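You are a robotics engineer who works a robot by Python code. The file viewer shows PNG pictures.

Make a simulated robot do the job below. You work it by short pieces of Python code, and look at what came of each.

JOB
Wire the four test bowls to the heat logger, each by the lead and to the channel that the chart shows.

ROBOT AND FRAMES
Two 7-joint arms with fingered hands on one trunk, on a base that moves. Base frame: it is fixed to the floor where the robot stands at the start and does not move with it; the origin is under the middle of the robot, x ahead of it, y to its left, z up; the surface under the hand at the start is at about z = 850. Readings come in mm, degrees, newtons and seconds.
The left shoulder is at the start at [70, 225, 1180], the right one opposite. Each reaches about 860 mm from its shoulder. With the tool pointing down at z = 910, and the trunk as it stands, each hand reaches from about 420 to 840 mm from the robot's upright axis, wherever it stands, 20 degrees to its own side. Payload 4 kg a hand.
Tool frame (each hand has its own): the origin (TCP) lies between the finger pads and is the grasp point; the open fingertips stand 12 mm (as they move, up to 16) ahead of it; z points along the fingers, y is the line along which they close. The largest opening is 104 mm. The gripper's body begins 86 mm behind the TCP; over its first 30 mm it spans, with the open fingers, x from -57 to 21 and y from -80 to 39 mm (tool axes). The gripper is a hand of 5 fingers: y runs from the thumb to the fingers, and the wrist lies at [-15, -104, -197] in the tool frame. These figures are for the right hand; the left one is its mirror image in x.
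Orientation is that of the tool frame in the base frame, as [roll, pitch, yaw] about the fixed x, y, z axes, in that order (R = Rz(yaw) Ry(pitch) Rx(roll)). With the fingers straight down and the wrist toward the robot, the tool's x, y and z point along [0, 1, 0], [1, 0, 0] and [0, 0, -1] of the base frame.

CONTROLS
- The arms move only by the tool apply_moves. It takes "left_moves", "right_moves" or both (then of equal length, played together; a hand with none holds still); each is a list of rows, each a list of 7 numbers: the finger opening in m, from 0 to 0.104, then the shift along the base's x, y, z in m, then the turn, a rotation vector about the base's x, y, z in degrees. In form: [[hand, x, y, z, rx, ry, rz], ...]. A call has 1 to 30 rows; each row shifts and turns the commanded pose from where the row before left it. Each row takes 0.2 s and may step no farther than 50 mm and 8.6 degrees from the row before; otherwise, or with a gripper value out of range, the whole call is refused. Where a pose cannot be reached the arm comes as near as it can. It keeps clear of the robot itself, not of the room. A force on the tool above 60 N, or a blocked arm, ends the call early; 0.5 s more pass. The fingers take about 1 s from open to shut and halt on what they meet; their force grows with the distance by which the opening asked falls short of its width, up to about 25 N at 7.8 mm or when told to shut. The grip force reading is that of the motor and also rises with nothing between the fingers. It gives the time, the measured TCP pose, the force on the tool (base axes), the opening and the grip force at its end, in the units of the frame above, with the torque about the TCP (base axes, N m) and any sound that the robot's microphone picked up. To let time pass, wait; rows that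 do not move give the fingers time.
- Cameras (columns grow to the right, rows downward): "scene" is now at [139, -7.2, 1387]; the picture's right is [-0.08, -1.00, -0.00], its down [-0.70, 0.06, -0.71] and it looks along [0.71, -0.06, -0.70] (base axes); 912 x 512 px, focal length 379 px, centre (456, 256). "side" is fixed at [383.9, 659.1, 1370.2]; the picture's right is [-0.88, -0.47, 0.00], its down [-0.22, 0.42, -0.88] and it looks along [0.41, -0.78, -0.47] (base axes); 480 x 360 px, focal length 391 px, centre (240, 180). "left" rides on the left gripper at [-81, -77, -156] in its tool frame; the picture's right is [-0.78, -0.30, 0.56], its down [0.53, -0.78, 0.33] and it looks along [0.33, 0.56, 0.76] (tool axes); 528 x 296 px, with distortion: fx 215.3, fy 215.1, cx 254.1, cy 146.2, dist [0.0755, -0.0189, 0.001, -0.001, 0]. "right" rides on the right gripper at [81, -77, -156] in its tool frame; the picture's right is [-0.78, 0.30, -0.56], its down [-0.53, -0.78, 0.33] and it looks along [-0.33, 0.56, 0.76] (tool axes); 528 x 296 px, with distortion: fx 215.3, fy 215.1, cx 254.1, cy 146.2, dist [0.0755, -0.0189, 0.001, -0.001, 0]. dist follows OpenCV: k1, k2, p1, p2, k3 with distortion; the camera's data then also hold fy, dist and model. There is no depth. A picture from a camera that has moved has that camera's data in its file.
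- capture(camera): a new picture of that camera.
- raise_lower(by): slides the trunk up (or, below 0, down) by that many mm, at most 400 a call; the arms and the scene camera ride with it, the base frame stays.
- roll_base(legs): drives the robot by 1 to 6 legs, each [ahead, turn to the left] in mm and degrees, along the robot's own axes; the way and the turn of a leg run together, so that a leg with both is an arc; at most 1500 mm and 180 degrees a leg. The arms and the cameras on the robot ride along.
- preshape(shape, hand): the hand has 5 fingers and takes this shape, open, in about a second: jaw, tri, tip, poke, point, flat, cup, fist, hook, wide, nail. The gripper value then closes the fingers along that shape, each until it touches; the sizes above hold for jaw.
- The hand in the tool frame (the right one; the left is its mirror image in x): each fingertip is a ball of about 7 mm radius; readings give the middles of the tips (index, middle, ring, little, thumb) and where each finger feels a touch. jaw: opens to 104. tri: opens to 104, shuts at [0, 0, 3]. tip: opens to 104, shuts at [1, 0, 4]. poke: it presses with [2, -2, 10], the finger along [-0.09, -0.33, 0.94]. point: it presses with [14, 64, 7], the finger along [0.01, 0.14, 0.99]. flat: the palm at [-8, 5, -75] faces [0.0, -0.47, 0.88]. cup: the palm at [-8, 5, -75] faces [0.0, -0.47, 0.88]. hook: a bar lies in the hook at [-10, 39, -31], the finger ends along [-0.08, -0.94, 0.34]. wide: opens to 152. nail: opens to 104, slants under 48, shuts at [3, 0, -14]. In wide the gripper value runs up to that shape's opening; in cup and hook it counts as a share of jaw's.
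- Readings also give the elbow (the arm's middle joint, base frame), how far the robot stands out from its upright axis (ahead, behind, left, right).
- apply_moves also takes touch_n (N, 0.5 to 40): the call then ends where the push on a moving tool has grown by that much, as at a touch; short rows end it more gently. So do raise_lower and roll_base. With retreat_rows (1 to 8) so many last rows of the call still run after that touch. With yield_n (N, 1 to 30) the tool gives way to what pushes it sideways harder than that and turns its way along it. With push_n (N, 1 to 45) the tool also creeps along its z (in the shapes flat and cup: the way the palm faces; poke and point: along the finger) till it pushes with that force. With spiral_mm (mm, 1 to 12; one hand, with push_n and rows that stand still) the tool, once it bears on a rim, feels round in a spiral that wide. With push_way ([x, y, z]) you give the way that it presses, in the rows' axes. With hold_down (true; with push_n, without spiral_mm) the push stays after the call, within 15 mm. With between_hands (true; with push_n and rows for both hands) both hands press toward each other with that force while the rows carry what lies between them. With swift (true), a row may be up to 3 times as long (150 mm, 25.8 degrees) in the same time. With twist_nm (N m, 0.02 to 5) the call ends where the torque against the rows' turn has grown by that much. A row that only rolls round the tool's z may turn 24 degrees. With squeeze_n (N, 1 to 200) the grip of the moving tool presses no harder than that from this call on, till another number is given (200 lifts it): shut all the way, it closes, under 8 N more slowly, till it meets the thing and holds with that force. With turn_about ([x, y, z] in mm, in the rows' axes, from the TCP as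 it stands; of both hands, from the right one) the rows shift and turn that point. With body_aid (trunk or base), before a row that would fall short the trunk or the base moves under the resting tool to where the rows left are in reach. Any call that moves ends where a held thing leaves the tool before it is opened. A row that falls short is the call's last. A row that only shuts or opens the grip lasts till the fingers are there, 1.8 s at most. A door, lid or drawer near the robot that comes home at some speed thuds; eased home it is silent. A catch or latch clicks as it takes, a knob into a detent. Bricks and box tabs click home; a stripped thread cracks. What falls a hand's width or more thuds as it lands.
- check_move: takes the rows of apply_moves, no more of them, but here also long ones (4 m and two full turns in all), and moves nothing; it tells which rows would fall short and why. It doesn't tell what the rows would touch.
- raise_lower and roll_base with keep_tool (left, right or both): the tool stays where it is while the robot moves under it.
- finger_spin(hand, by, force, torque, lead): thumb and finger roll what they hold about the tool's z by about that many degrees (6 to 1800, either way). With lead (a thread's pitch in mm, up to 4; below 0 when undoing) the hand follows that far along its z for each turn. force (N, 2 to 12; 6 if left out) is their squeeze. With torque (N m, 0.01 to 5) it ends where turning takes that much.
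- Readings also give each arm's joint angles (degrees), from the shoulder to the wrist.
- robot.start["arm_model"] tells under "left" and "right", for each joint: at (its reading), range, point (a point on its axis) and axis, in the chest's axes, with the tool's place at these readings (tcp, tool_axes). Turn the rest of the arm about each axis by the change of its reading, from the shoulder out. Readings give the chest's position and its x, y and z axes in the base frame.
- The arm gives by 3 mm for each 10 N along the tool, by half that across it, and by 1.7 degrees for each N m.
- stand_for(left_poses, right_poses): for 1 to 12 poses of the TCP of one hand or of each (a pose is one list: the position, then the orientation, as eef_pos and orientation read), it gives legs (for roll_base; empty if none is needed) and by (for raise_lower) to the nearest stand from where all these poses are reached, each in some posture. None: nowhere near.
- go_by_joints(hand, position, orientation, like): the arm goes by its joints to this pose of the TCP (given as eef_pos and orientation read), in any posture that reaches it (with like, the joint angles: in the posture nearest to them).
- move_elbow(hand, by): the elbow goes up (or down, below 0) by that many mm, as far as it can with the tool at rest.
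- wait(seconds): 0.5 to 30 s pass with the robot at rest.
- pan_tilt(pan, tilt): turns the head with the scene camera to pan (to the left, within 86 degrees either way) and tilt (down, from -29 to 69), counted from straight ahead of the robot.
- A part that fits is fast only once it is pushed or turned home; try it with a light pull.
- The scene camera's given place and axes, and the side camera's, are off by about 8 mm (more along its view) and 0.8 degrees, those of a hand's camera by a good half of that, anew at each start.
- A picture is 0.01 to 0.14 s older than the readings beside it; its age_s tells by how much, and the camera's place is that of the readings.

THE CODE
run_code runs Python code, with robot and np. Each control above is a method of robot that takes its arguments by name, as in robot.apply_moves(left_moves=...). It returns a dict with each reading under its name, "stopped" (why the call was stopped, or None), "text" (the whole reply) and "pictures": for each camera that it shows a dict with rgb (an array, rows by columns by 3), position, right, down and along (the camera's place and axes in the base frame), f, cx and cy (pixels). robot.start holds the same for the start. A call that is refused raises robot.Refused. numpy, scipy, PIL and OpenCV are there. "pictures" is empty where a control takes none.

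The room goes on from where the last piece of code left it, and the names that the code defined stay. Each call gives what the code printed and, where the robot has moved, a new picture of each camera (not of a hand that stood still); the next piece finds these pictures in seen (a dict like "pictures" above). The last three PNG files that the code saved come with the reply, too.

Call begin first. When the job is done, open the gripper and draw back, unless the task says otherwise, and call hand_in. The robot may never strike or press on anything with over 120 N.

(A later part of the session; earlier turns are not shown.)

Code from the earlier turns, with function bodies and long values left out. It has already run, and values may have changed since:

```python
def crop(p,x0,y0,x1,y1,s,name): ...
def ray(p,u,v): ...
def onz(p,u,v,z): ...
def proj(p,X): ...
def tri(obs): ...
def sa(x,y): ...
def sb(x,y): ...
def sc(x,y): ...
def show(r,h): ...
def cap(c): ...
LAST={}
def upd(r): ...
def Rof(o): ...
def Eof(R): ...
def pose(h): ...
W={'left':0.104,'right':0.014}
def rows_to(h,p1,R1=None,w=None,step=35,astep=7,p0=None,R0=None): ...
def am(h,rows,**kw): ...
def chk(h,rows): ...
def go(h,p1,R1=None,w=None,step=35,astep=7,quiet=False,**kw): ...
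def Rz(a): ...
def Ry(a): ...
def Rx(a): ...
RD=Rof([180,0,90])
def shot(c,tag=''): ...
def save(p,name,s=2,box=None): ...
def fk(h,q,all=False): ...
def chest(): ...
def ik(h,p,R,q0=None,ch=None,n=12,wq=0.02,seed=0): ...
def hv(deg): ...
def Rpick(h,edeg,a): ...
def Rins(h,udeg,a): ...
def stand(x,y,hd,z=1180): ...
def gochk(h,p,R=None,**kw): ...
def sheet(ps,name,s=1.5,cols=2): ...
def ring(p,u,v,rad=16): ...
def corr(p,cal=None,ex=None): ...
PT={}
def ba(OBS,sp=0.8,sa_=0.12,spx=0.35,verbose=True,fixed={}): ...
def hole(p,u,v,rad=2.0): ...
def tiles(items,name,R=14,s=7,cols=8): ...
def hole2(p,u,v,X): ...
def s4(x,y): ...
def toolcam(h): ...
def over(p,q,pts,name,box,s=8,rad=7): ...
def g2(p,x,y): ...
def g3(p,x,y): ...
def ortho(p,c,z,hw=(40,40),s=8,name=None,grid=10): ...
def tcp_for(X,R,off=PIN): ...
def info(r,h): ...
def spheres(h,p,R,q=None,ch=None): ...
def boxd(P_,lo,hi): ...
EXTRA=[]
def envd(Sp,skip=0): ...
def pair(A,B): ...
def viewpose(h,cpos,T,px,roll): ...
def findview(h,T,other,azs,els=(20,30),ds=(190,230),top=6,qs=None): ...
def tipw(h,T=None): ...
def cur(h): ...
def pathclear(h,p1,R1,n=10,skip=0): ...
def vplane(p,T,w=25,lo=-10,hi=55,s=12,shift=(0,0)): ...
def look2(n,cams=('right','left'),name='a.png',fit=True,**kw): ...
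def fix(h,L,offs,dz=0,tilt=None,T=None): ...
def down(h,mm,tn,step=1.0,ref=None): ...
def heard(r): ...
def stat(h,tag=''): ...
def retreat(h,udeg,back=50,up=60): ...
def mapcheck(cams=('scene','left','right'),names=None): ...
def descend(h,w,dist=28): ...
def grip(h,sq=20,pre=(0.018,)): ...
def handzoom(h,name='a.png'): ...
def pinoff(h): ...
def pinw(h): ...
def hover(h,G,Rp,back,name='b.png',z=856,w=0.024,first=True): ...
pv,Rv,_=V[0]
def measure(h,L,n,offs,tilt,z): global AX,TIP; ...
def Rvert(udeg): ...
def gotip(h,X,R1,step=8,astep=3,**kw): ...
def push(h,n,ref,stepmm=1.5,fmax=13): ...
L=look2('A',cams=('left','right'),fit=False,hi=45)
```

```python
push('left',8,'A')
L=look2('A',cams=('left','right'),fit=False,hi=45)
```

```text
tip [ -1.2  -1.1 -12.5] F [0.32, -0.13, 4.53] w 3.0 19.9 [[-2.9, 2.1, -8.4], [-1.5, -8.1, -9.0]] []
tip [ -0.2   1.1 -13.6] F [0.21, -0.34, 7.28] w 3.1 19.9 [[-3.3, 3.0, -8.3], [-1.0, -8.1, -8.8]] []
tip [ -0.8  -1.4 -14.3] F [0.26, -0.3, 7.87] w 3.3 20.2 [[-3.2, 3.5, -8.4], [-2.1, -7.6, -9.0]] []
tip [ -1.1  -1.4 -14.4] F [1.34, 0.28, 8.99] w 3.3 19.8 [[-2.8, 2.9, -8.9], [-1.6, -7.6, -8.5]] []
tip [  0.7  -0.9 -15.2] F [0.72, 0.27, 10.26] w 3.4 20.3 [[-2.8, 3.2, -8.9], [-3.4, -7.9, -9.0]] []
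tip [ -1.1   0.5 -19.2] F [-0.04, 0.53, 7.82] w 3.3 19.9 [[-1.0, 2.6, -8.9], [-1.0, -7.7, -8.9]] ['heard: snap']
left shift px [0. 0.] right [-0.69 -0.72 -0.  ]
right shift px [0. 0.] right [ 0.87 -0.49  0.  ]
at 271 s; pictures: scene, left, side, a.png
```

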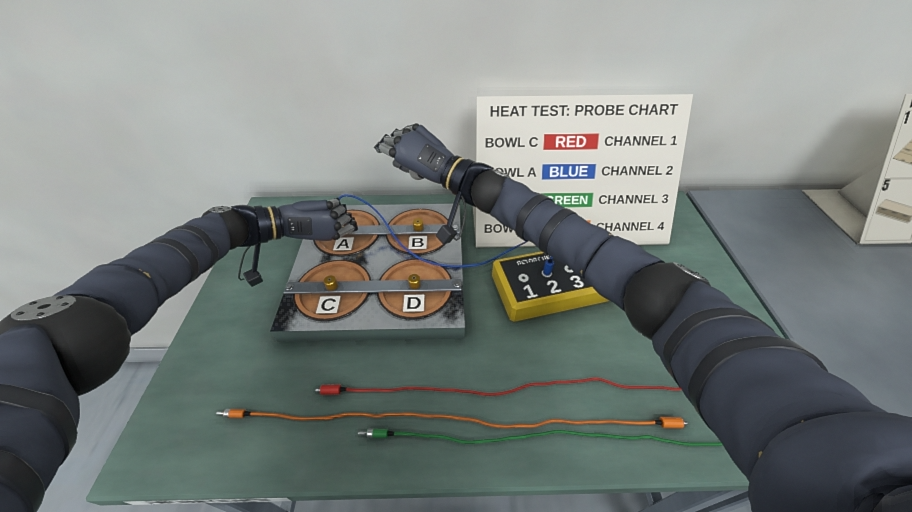

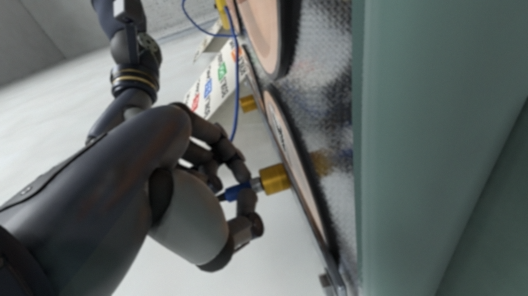

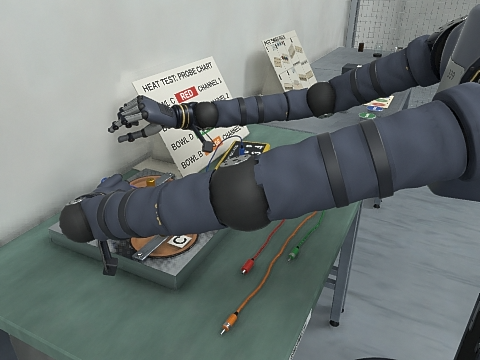

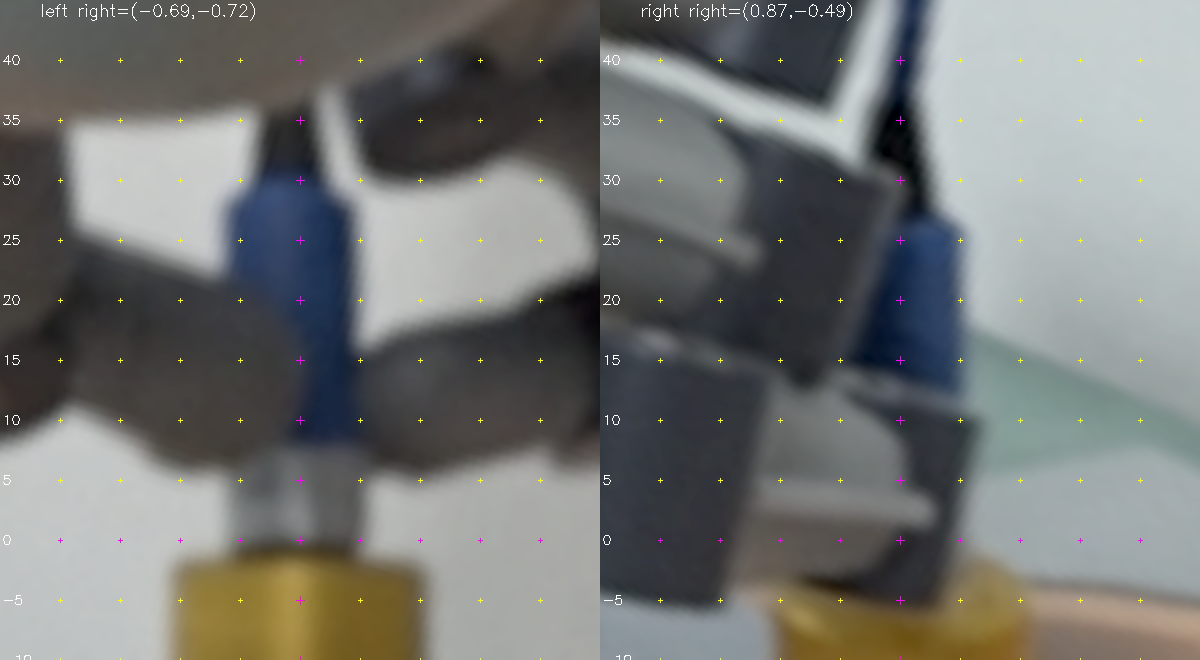

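```python
def release(h,w=0.028,pull=-1.5):
    for i in range(10):
        F=LAST[h+'_mean force'][2]
        if F<pull+0.5: break
        d=float(np.clip((F-pull)*0.5,0.8,3))
        r=am(h,[[W[h],0,0,d/1000,0,0,0]]); r2=upd(robot.wait(seconds=0.5)); print('z',r2[h+'_eef_pos'][2],'F',r2[h+'_mean force'],heard(r)+heard(r2))
    r=am(h,[[0.016,0,0,0,0,0,0],[0.022,0,0,0,0,0,0],[w,0,0,0,0,0,0],[w,0,0,0,0,0,0]]); stat(h,heard(r))
release('left')
L=look2('A',cams=('left','right'),fit=False,hi=45)
```

```text
z 924.5 F [1.89, -0.21, 3.37] []
z 925.1 F [0.37, -0.38, 0.19] []
z 925.4 F [-0.47, 0.22, -1.99] []
[] pos [988.7, 141.5, 927.9] F [0.28, -0.19, -0.19] w 27.3 0.1 touch None []
left shift px [0. 0.] right [-0.69 -0.72 -0.  ]
right shift px [0. 0.] right [ 0.87 -0.49  0.  ]
at 277 s; pictures: scene, left, side, a.png
```

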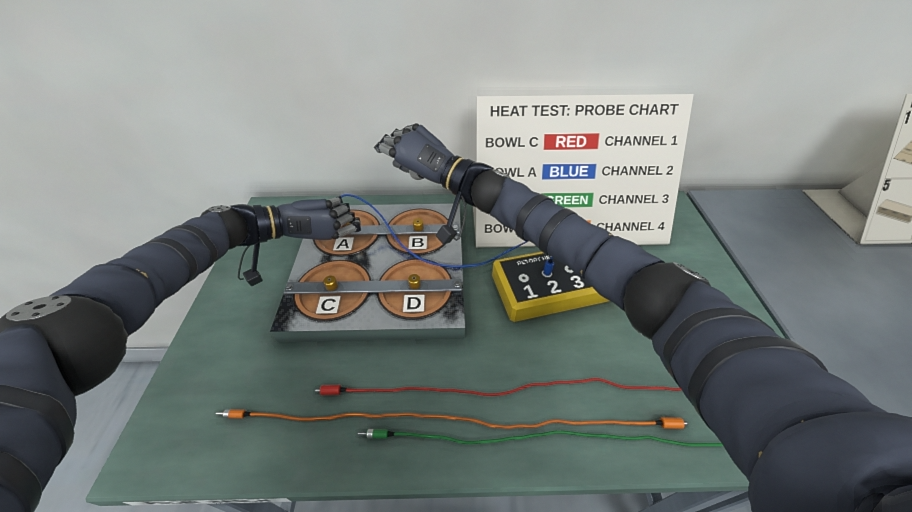

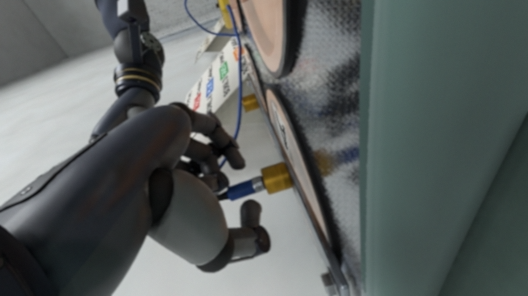

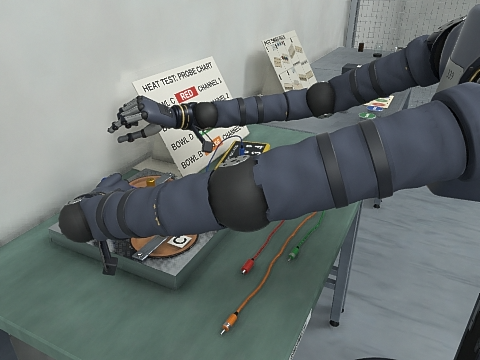

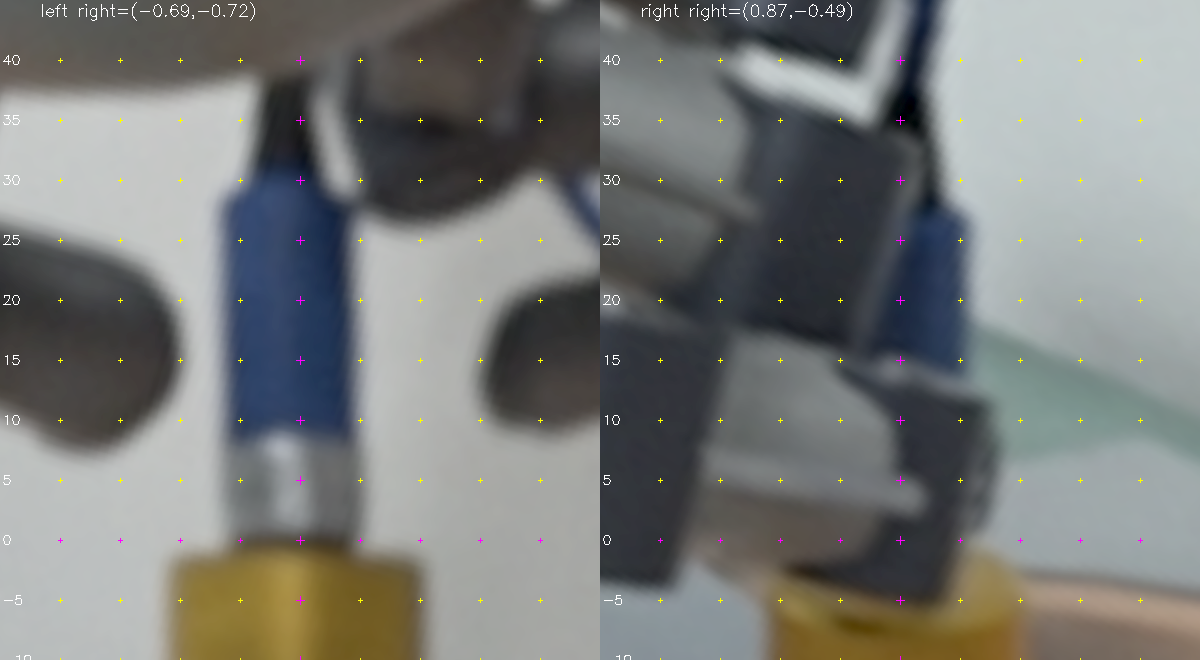

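```python
retreat('left',-20,up=90)
L=look2('A',cams=('left','right'),fit=False,hi=55)
go('right',[900,-130,1130],Rv)
go('left',[760,380,1100],Rz(10)@RD)
go('right',[760,-250,1100],Rpick('right',90,20))
r=upd(robot.preshape(shape='nail',hand='right')); W['right']=0.026; am('right',[[0.026,0,0,0,0,0,0]])
s=shot('scene'); ortho(s,(640,-200),857,(110,520),s=1.5,grid=50,name='b.png')
```

```text
left at [963.4 147.9 934.7] err 3.1 mm 0.0 deg F [0.1, 0.5, 0.7] w 27.3 J [71.2, 27.0, -96.6, 43.7, -3.5, 49.2, 1.4]
left at [ 935.6  162.1 1040.1] err 4.3 mm 0.0 deg F [-0.7, -0.6, 0.1] w 27.4 J [83.4, 40.4, -99.5, 67.0, -7.5, 41.4, 13.5]
left shift px [0. 0.] right [-0.62 -0.78 -0.  ]
right shift px [0. 0.] right [ 0.87 -0.49  0.  ]
right at [ 900.  -131.7 1131.5] err 2.3 mm 0.4 deg F [-0.1, 0.0, 0.7] w 27.8 J [47.9, 59.5, -53.7, 105.6, 2.7, 10.3, 38.4]
left at [ 758.4  381.7 1104.4] err 5.0 mm 0.6 deg F [0.3, -0.1, -1.0] w 27.4 J [128.9, 67.4, -128.4, 102.0, 82.5, -53.4, 36.3]
right at [ 759.8 -249.6 1099.1] err 1.0 mm 0.3 deg F [1.0, -0.1, -0.6] w 27.8 J [56.2, 76.9, -44.6, 134.7, 65.8, -72.6, 73.7]
at 295 s; pictures: scene, right, left, side, a.png, b.png
```

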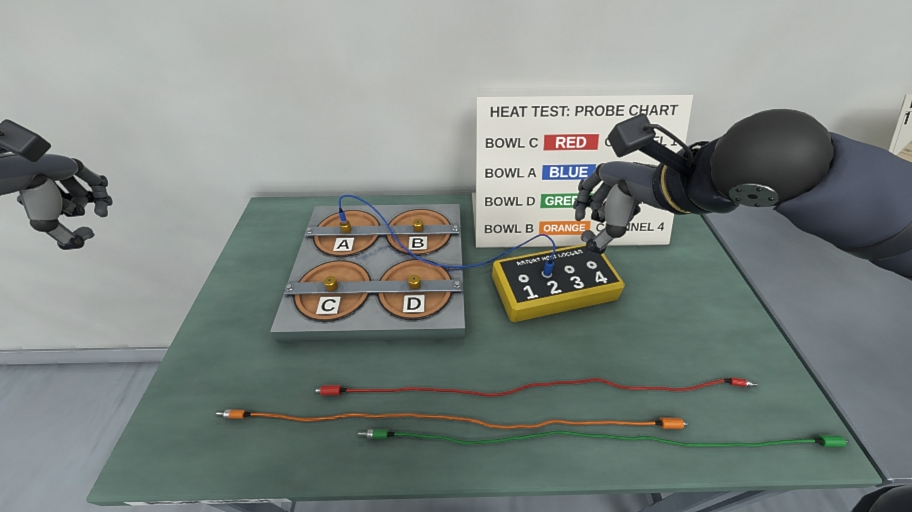

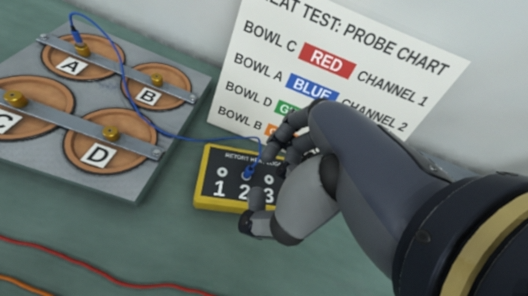

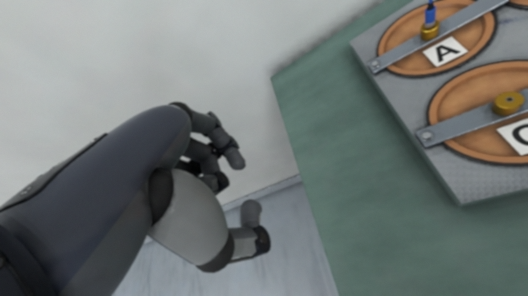

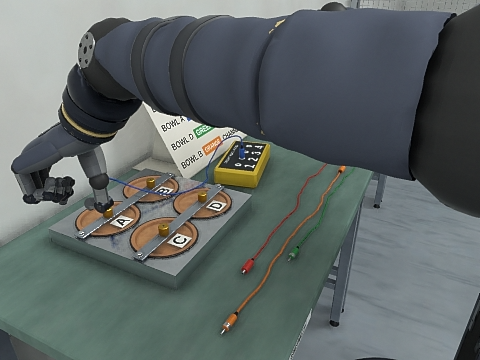

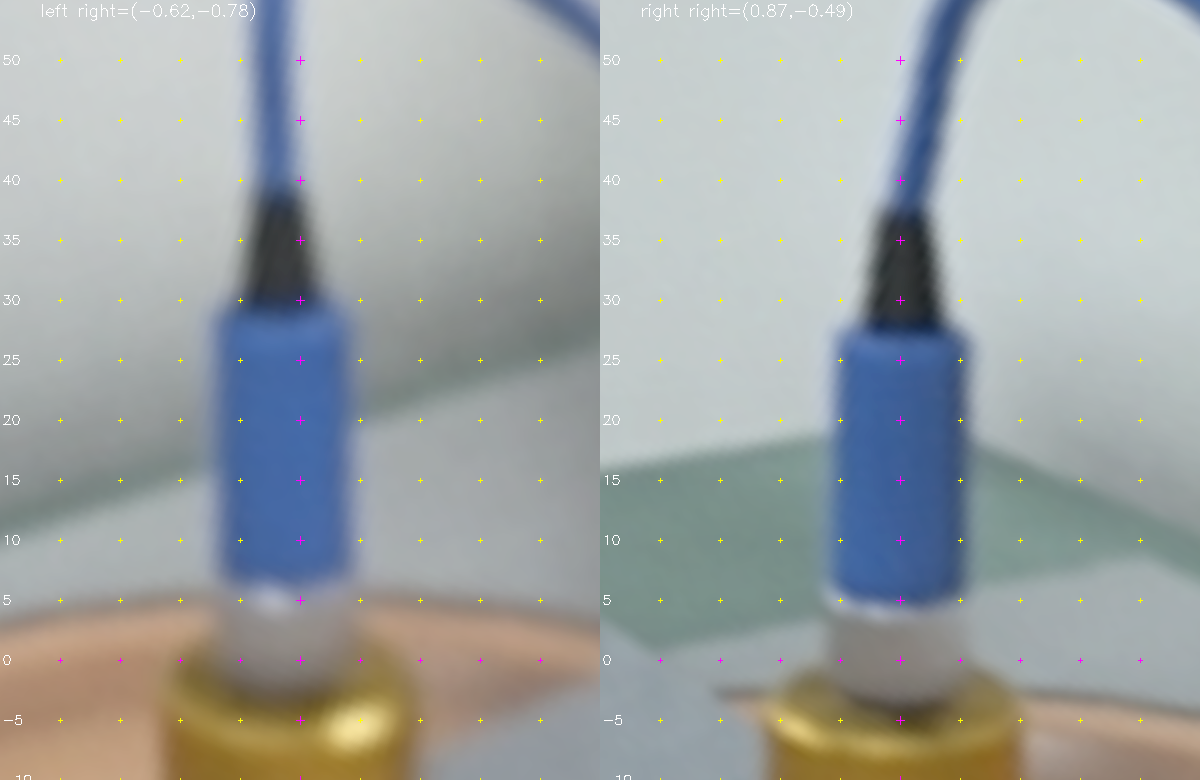

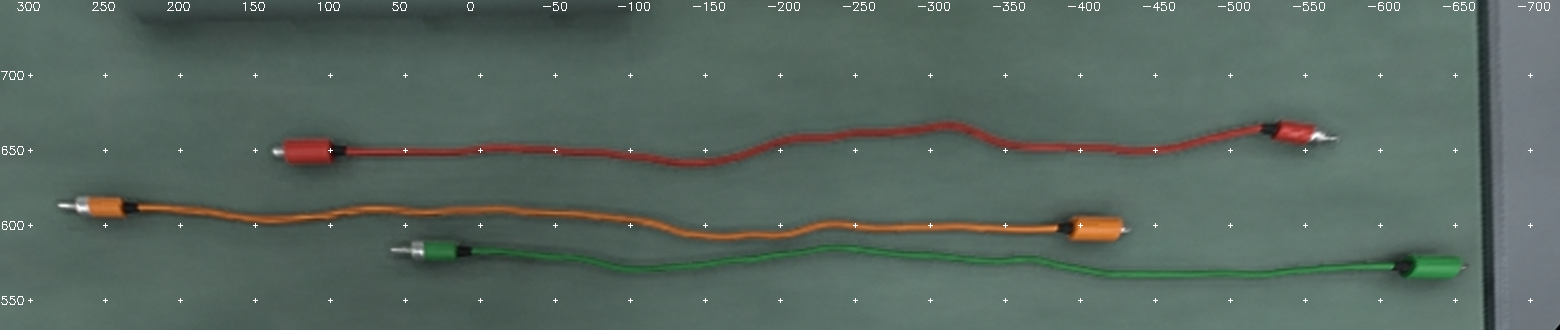

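```python
r=upd(robot.preshape(shape='tip',hand='right')); am('right',[[0.028,0,0,0,0,0,0]])
r=upd(robot.roll_base(legs=[[-65,0]])); print(r['robot x, y, heading'],r['left_eef_pos'],r['right_eef_pos'])
Rp=Rpick('right',91,40); G=np.array([648,111.5,858])
P1=tcp_for(G+[0,-60,150],Rp); print(pathclear('right',P1,Rp))
gochk('right',P1,Rp)
hover('right',G,Rp,hv(91),z=857.3,w=0.028)
```

```text
[195.1, -97.7, 10.4] [695.7, 370.3, 1103.1] [696.9, -260.4, 1097.8]
((127, 'tray'), 224)
right at [ 647.2   44.3 1010.8] err 4.8 mm 0.3 deg F [1.0, 0.2, 1.0] w 27.2 J [48.5, 24.4, -66.6, 125.2, 17.9, -80.2, 105.2]
right at [646.7  97.5 930.9] err 3.9 mm 0.4 deg F [-0.2, -0.2, 0.3] w 27.2 J [42.4, 16.9, -73.0, 111.5, 6.5, -71.0, 107.1]
right at [649.  109.2 884.9] err 1.1 mm 0.5 deg F [0.5, -0.8, 0.4] w 27.2 J [39.6, 15.6, -75.4, 104.3, 1.7, -63.7, 108.8]
pinch [648.87 111.49 882.52] elbow [528.9, -338.8, 996.1]
at 306 s; pictures: scene, right, left, side, b.png
```

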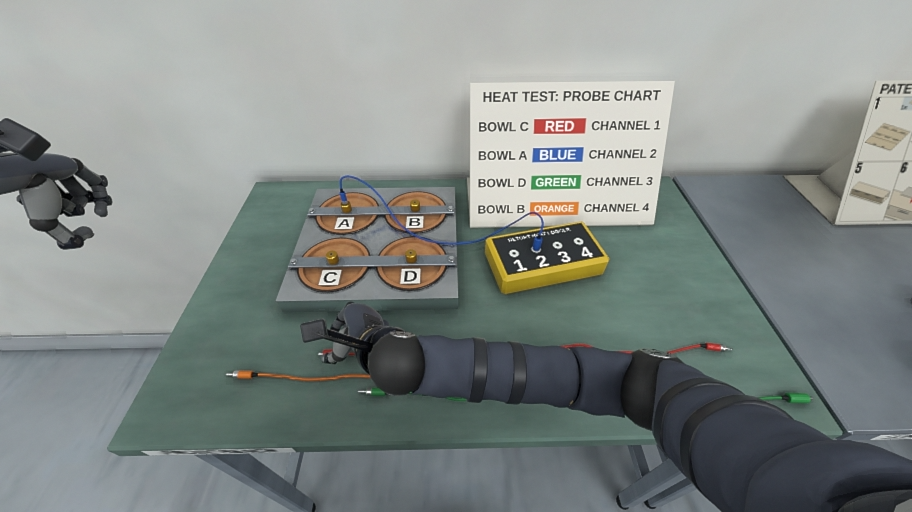

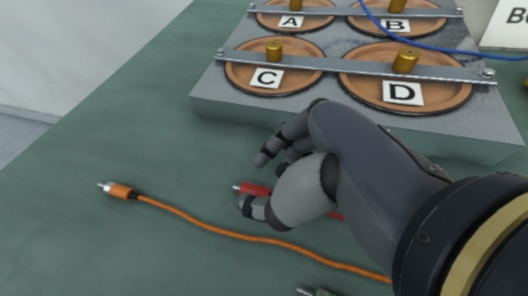

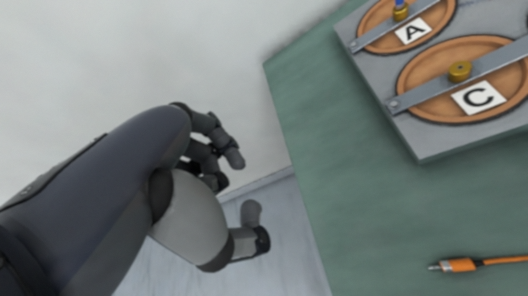

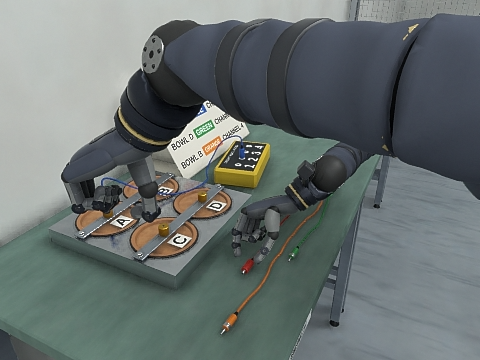

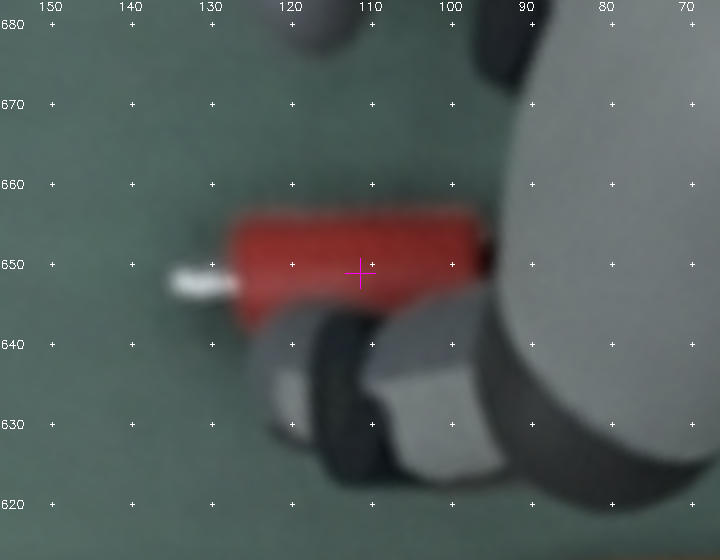

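```python
descend('right',0.028,26)
grip('right',20,pre=(0.020,0.016)); handzoom('right')
```

```text
STOP stopped in row 10 (right hand): the force on the tool changed by as much as was asked; the commanded pose now lies on the row's line, as far along as the tool got
pinch at [649.27 113.09 858.42] touch [None, None, None, None, [-4.9, -23.4, 11.8]] F [0.0, 0.3, 1.1]
w 15.3 12.4 touch [[0.1, 7.0, 4.1], None, None, None, [-0.7, -6.2, 3.9]] F [-0.8, -0.4, 0.6] []
w 11.3 20.5 touch [[0.6, 7.9, 4.2], None, None, None, [-1.3, -4.4, 3.2]] F [-0.5, 0.6, 2.0] []
at 312 s; pictures: scene, right, side, a.png
```

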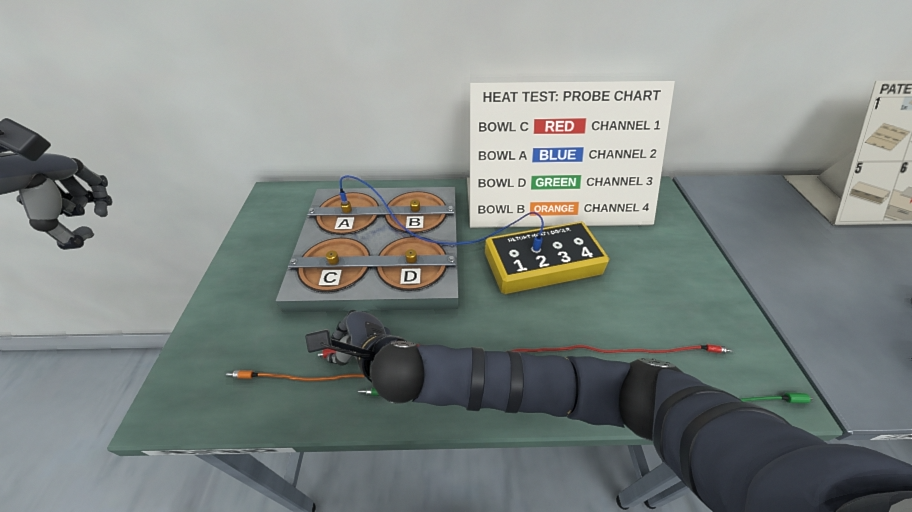

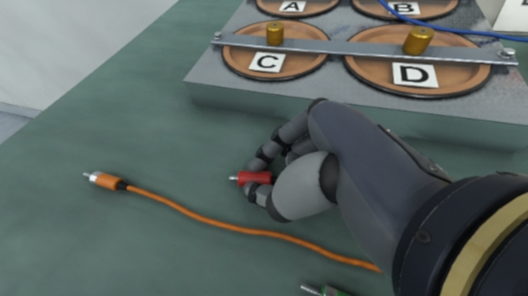

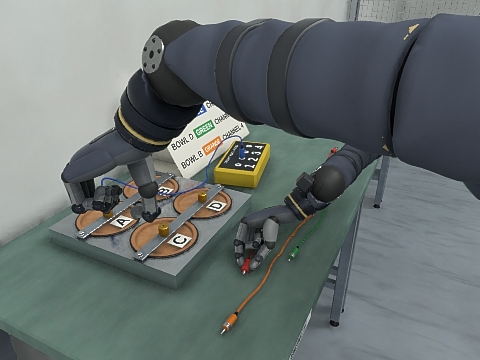

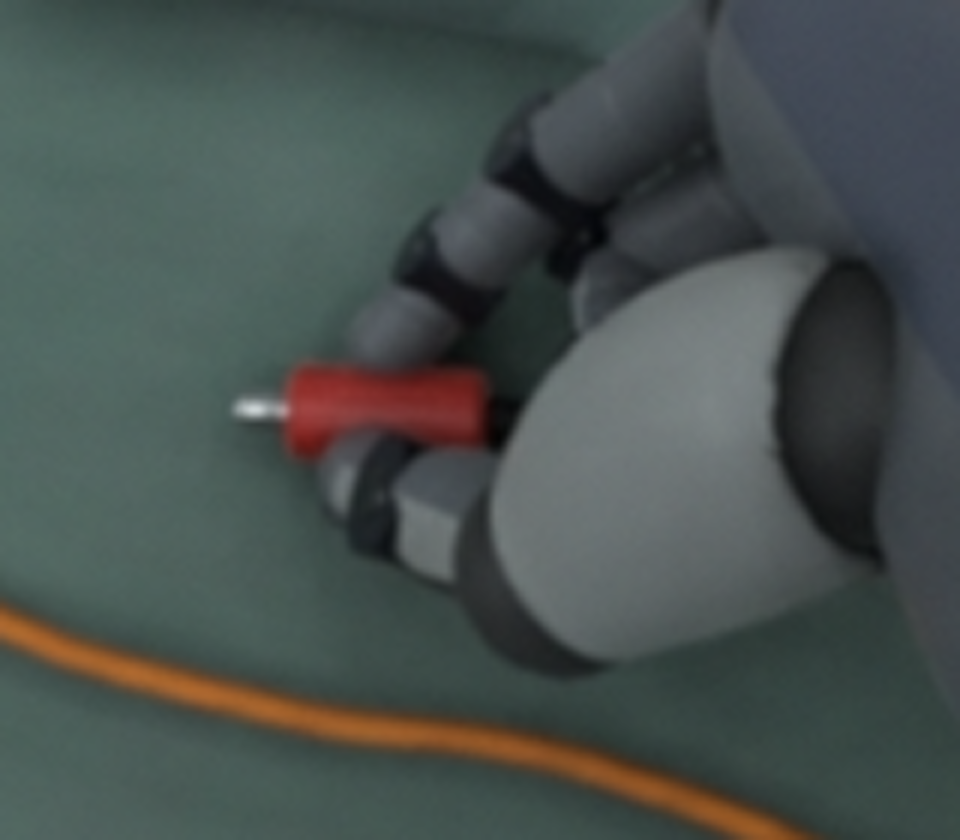

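```python
r=am('right',[[0.0,0,0,0.005,0,0,0]]*3); stat('right'); handzoom('right','b.png')
r=am('right',[[0.0,0,-0.004,0.012,0,0,0]]*4); stat('right'); handzoom('right')
```

```text
pos [649.8, 109.1, 877.3] F [0.17, 0.07, -0.14] w 11.4 20.2 touch [[2.3, 8.5, 3.4], None, None, None, [2.1, -4.1, 3.1]] []
 pos [650.6, 94.0, 925.9] F [-0.15, 0.12, -0.28] w 10.9 19.8 touch [[1.8, 8.3, 4.0], None, None, None, [0.7, -6.0, 2.7]] []
at 315 s; pictures: scene, right, side, b.png, a.png
```

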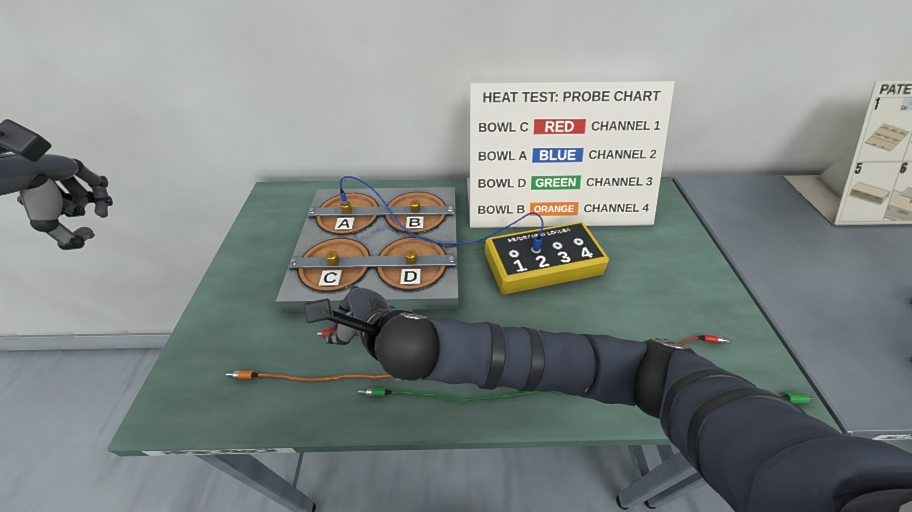

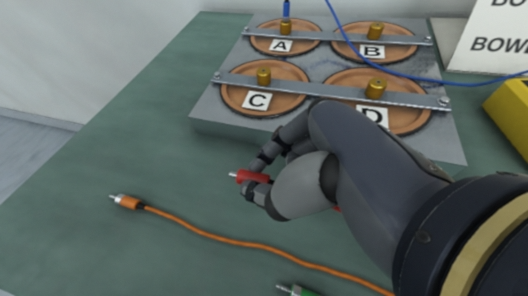

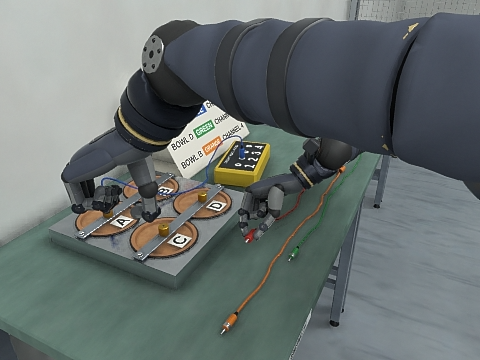

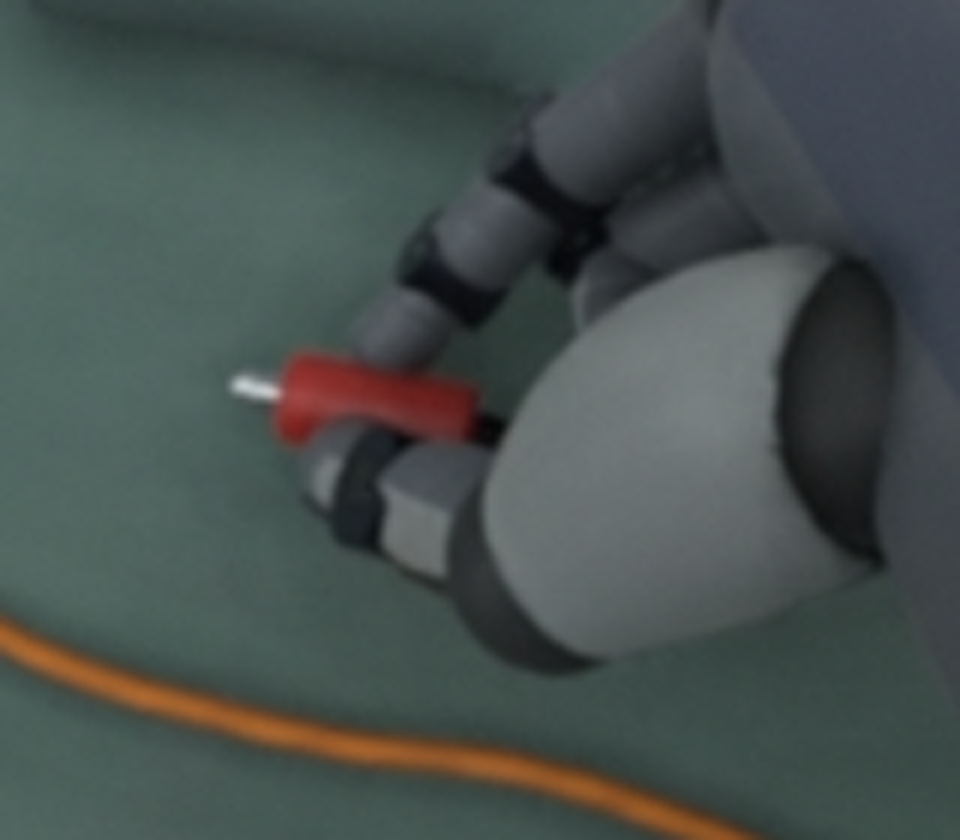

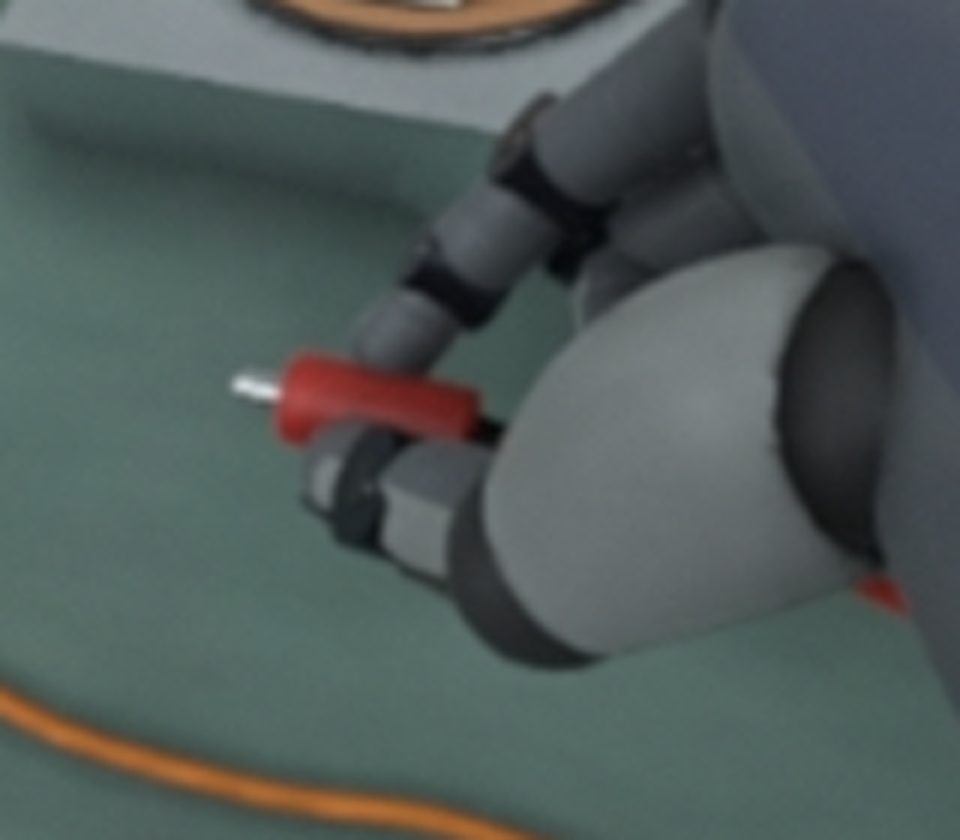

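```python
go('right',[670,70,990],Rp,step=20)
gochk('right',[720,-120,1020],Rins('right',-50,40),step=20,astep=5)
U=-38; TIP=np.array([17.3,1.5,20]); AX=np.array([np.cos(np.radians(40)),0,np.sin(np.radians(40))]); Ri=Rvert(U)
gochk('right',tcp_for(PT['ch1']+[-20,0,85],Ri,TIP),Ri,step=18,astep=5); print(LAST.get('right_touch'))
EXTRA[:]=[('blueA',[965,60,0],[1040,160,1000]),('blueA2',[900,-20,0],[1020,60,950])]
Pt=tcp_for(PT['ch1']+[0,0,10],Ri,TIP); q=ik('right',Pt,Ri,np.array(LAST['right_joint angles']))[0]; oth=spheres('right',Pt,Ri,q[2]); print(q)
V=findview('left',PT['ch1']+[0,0,10],oth,[100,115,130],ds=(220,260),top=5,qs=np.array([75,3,-103,40,53,18,31.]))
```

```text
right at [669.4  68.4 990.8] err 1.9 mm 0.3 deg F [0.9, -0.5, 0.2] w 10.9 J [47.5, 21.4, -67.2, 117.6, 15.9, -74.8, 103.3]
right at [ 719.  -118.3 1019.9] err 2.0 mm 0.4 deg F [0.2, -0.4, -0.6] w 11.0 J [82.2, 25.0, -98.6, 122.4, 23.0, -107.7, 45.2]
right at [ 817.9 -209.  1010.5] err 1.5 mm 0.3 deg F [0.2, 0.0, 0.5] w 11.0 J [85.7, 49.3, -102.5, 118.9, 18.7, -71.1, 30.2]
[[1.3, 8.0, 3.8], None, None, None, [0.3, -5.0, 2.8]]
(np.float64(0.0), 35, array([ 54.,  46., -75., 109.,   5., -67.,  16.]), array([ 547., -492., 1100.]))
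0 (115, 30, 260, (450, 150), -30) [ 897. -116. 1047.] [130. -30.  25.] 33 [ 74.  10. -88.  54.   1.  31.  44.] (96, 'blueA2') 57
1 (115, 20, 260, (450, 150), -30) [ 888.  -95. 1034.] [118. -29.  31.] 36 [ 70.  13. -90.  53.  20.  39.  25.] (71, 'tray') 54
2 (130, 30, 260, (450, 150), -60) [877. -63. 998.] [133.  -4.  54.] 40 [ 50.  17. -61.  79.  28. -12.  18.] (54, 'blueA2') 66
3 (130, 30, 220, (450, 150), -60) [899. -89. 978.] [133.  -4.  54.] 37 [ 70.  14. -95.  69. 127.  16. -54.] (47, 'blueA2') 54
4 (115, 30, 220, (450, 150), -30) [ 912. -147. 1027.] [130. -30.  25.] 25 [ 73.   2. -89.  42.   3.  34.  41.] (83, 'blueA2') 46
62 candidates
at 324 s; pictures: scene, right, side
```

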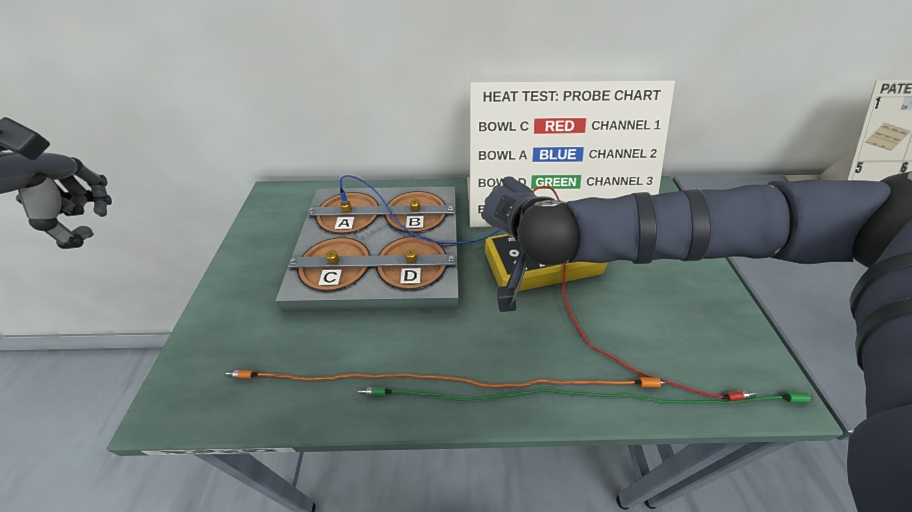

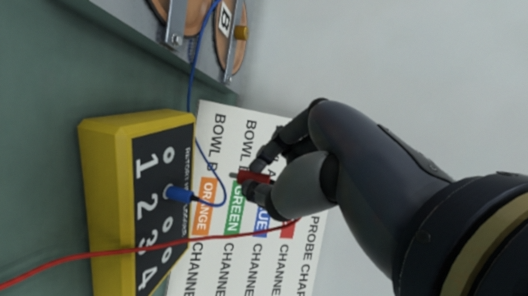

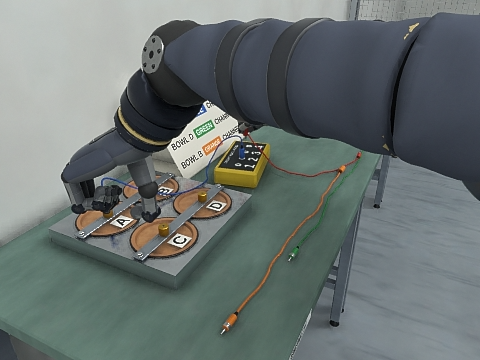

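```python
pv,Rv,_=V[1]
P1=pv+[-60,120,80]
go('left',[760,250,1120],RD)
print(pathclear('left',P1,Rv)); gochk('left',P1,Rv)
gotip('right',PT['ch1']+[0,0,45],Ri)
print(pathclear('left',pv,Rv,4)); gochk('left',pv,Rv,step=20)
L=look2('ch1',hi=95,s=9)
```

```text
left at [ 760.7  254.  1120.2] err 4.1 mm 0.5 deg F [0.6, 0.9, 0.5] w 27.4 J [120.9, 49.4, -119.6, 96.2, 86.9, -52.4, 38.7]
((115, 'table'), 137)
left at [ 827.4   21.  1114.5] err 4.1 mm 0.6 deg F [0.5, -0.1, -0.3] w 27.4 J [82.4, 37.1, -99.0, 79.1, 29.7, 38.7, 25.1]
tip err [ 0.21 -0.56 -2.28] touch [[0.4, 8.1, 3.2], None, None, None, [1.6, -5.9, 3.2]] gf 20.0 J [80.6, 47.0, -103.4, 112.0, 12.9, -66.7, 32.4]
((71, 'tray'), 38)
left at [ 888.   -94.  1035.5] err 1.9 mm 0.1 deg F [0.1, -0.1, 0.9] w 27.4 J [72.7, 12.4, -96.0, 52.4, 28.4, 40.7, 21.1]
right shift px [0.17 0.64] right [-0.21 -0.98 -0.  ]
left shift px [-3.46 -0.62] right [-0.91 -0.42 -0.  ]
at 335 s; pictures: scene, right, left, side, a.png
```

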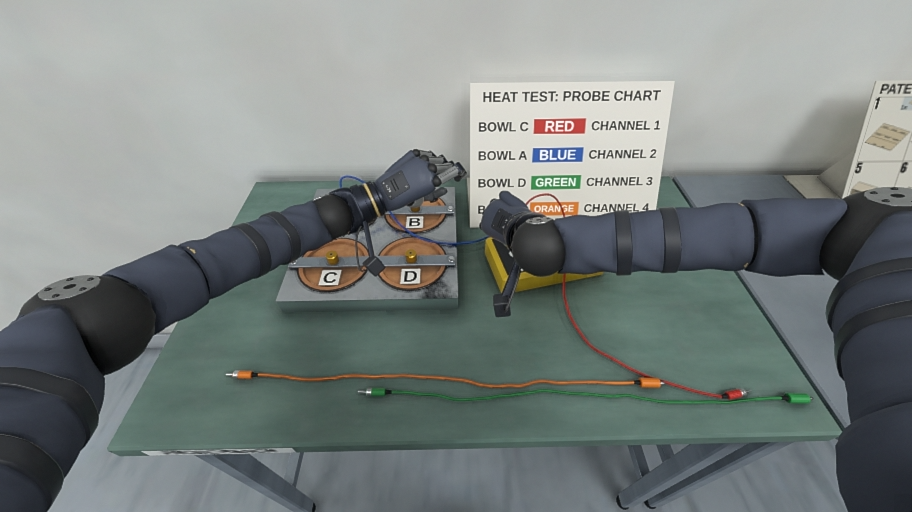

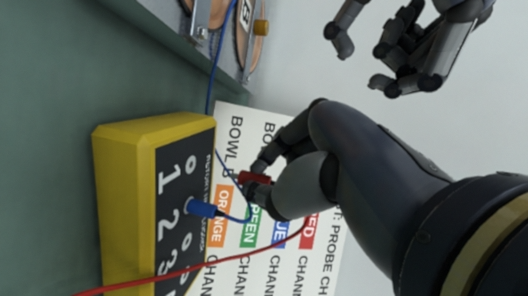

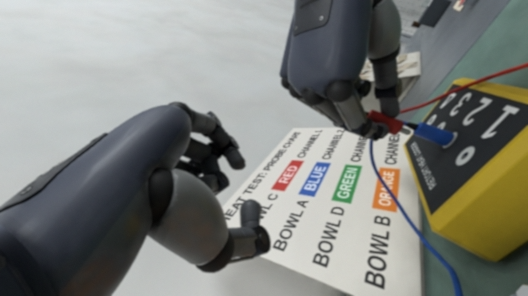

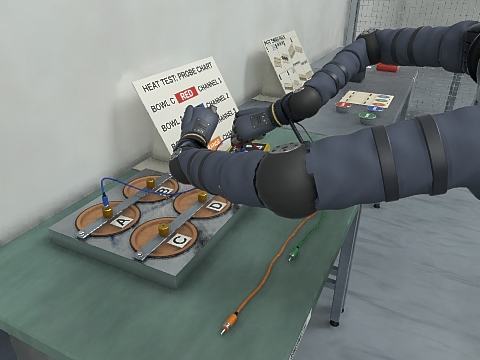

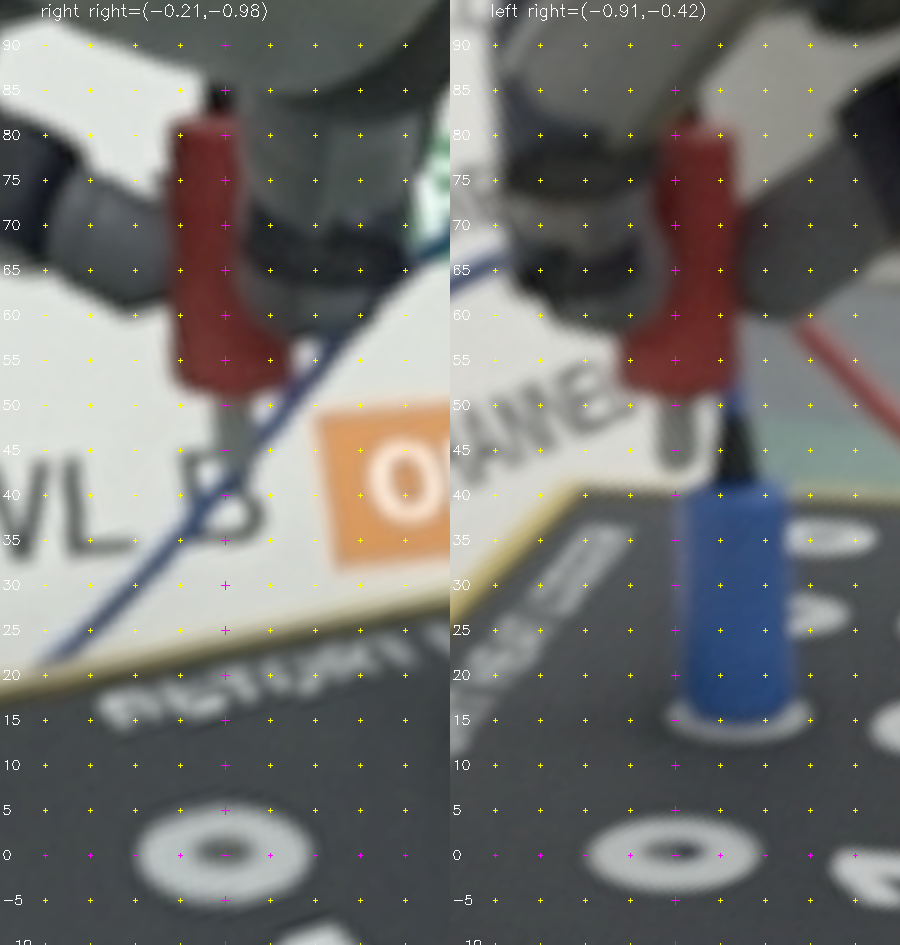

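```python
fix('right',L,{'right':1.0,'left':0.2})
r=am('right',[[0,0,0,-0.0065,0,0,0]]*6,touch_n=4)
L=look2('ch1',hi=45); print(LAST.get('right_touch'))
```

```text
shift [-0.28  1.08] turn [0, 0, 0]
right shift px [0.85 2.41] right [-0.21 -0.98 -0.  ]
left shift px [-3.47 -0.85] right [-0.91 -0.42 -0.  ]
[[0.7, 7.6, 4.4], None, None, None, [0.0, -5.3, 3.0]]
at 338 s; pictures: scene, right, side, a.png
```

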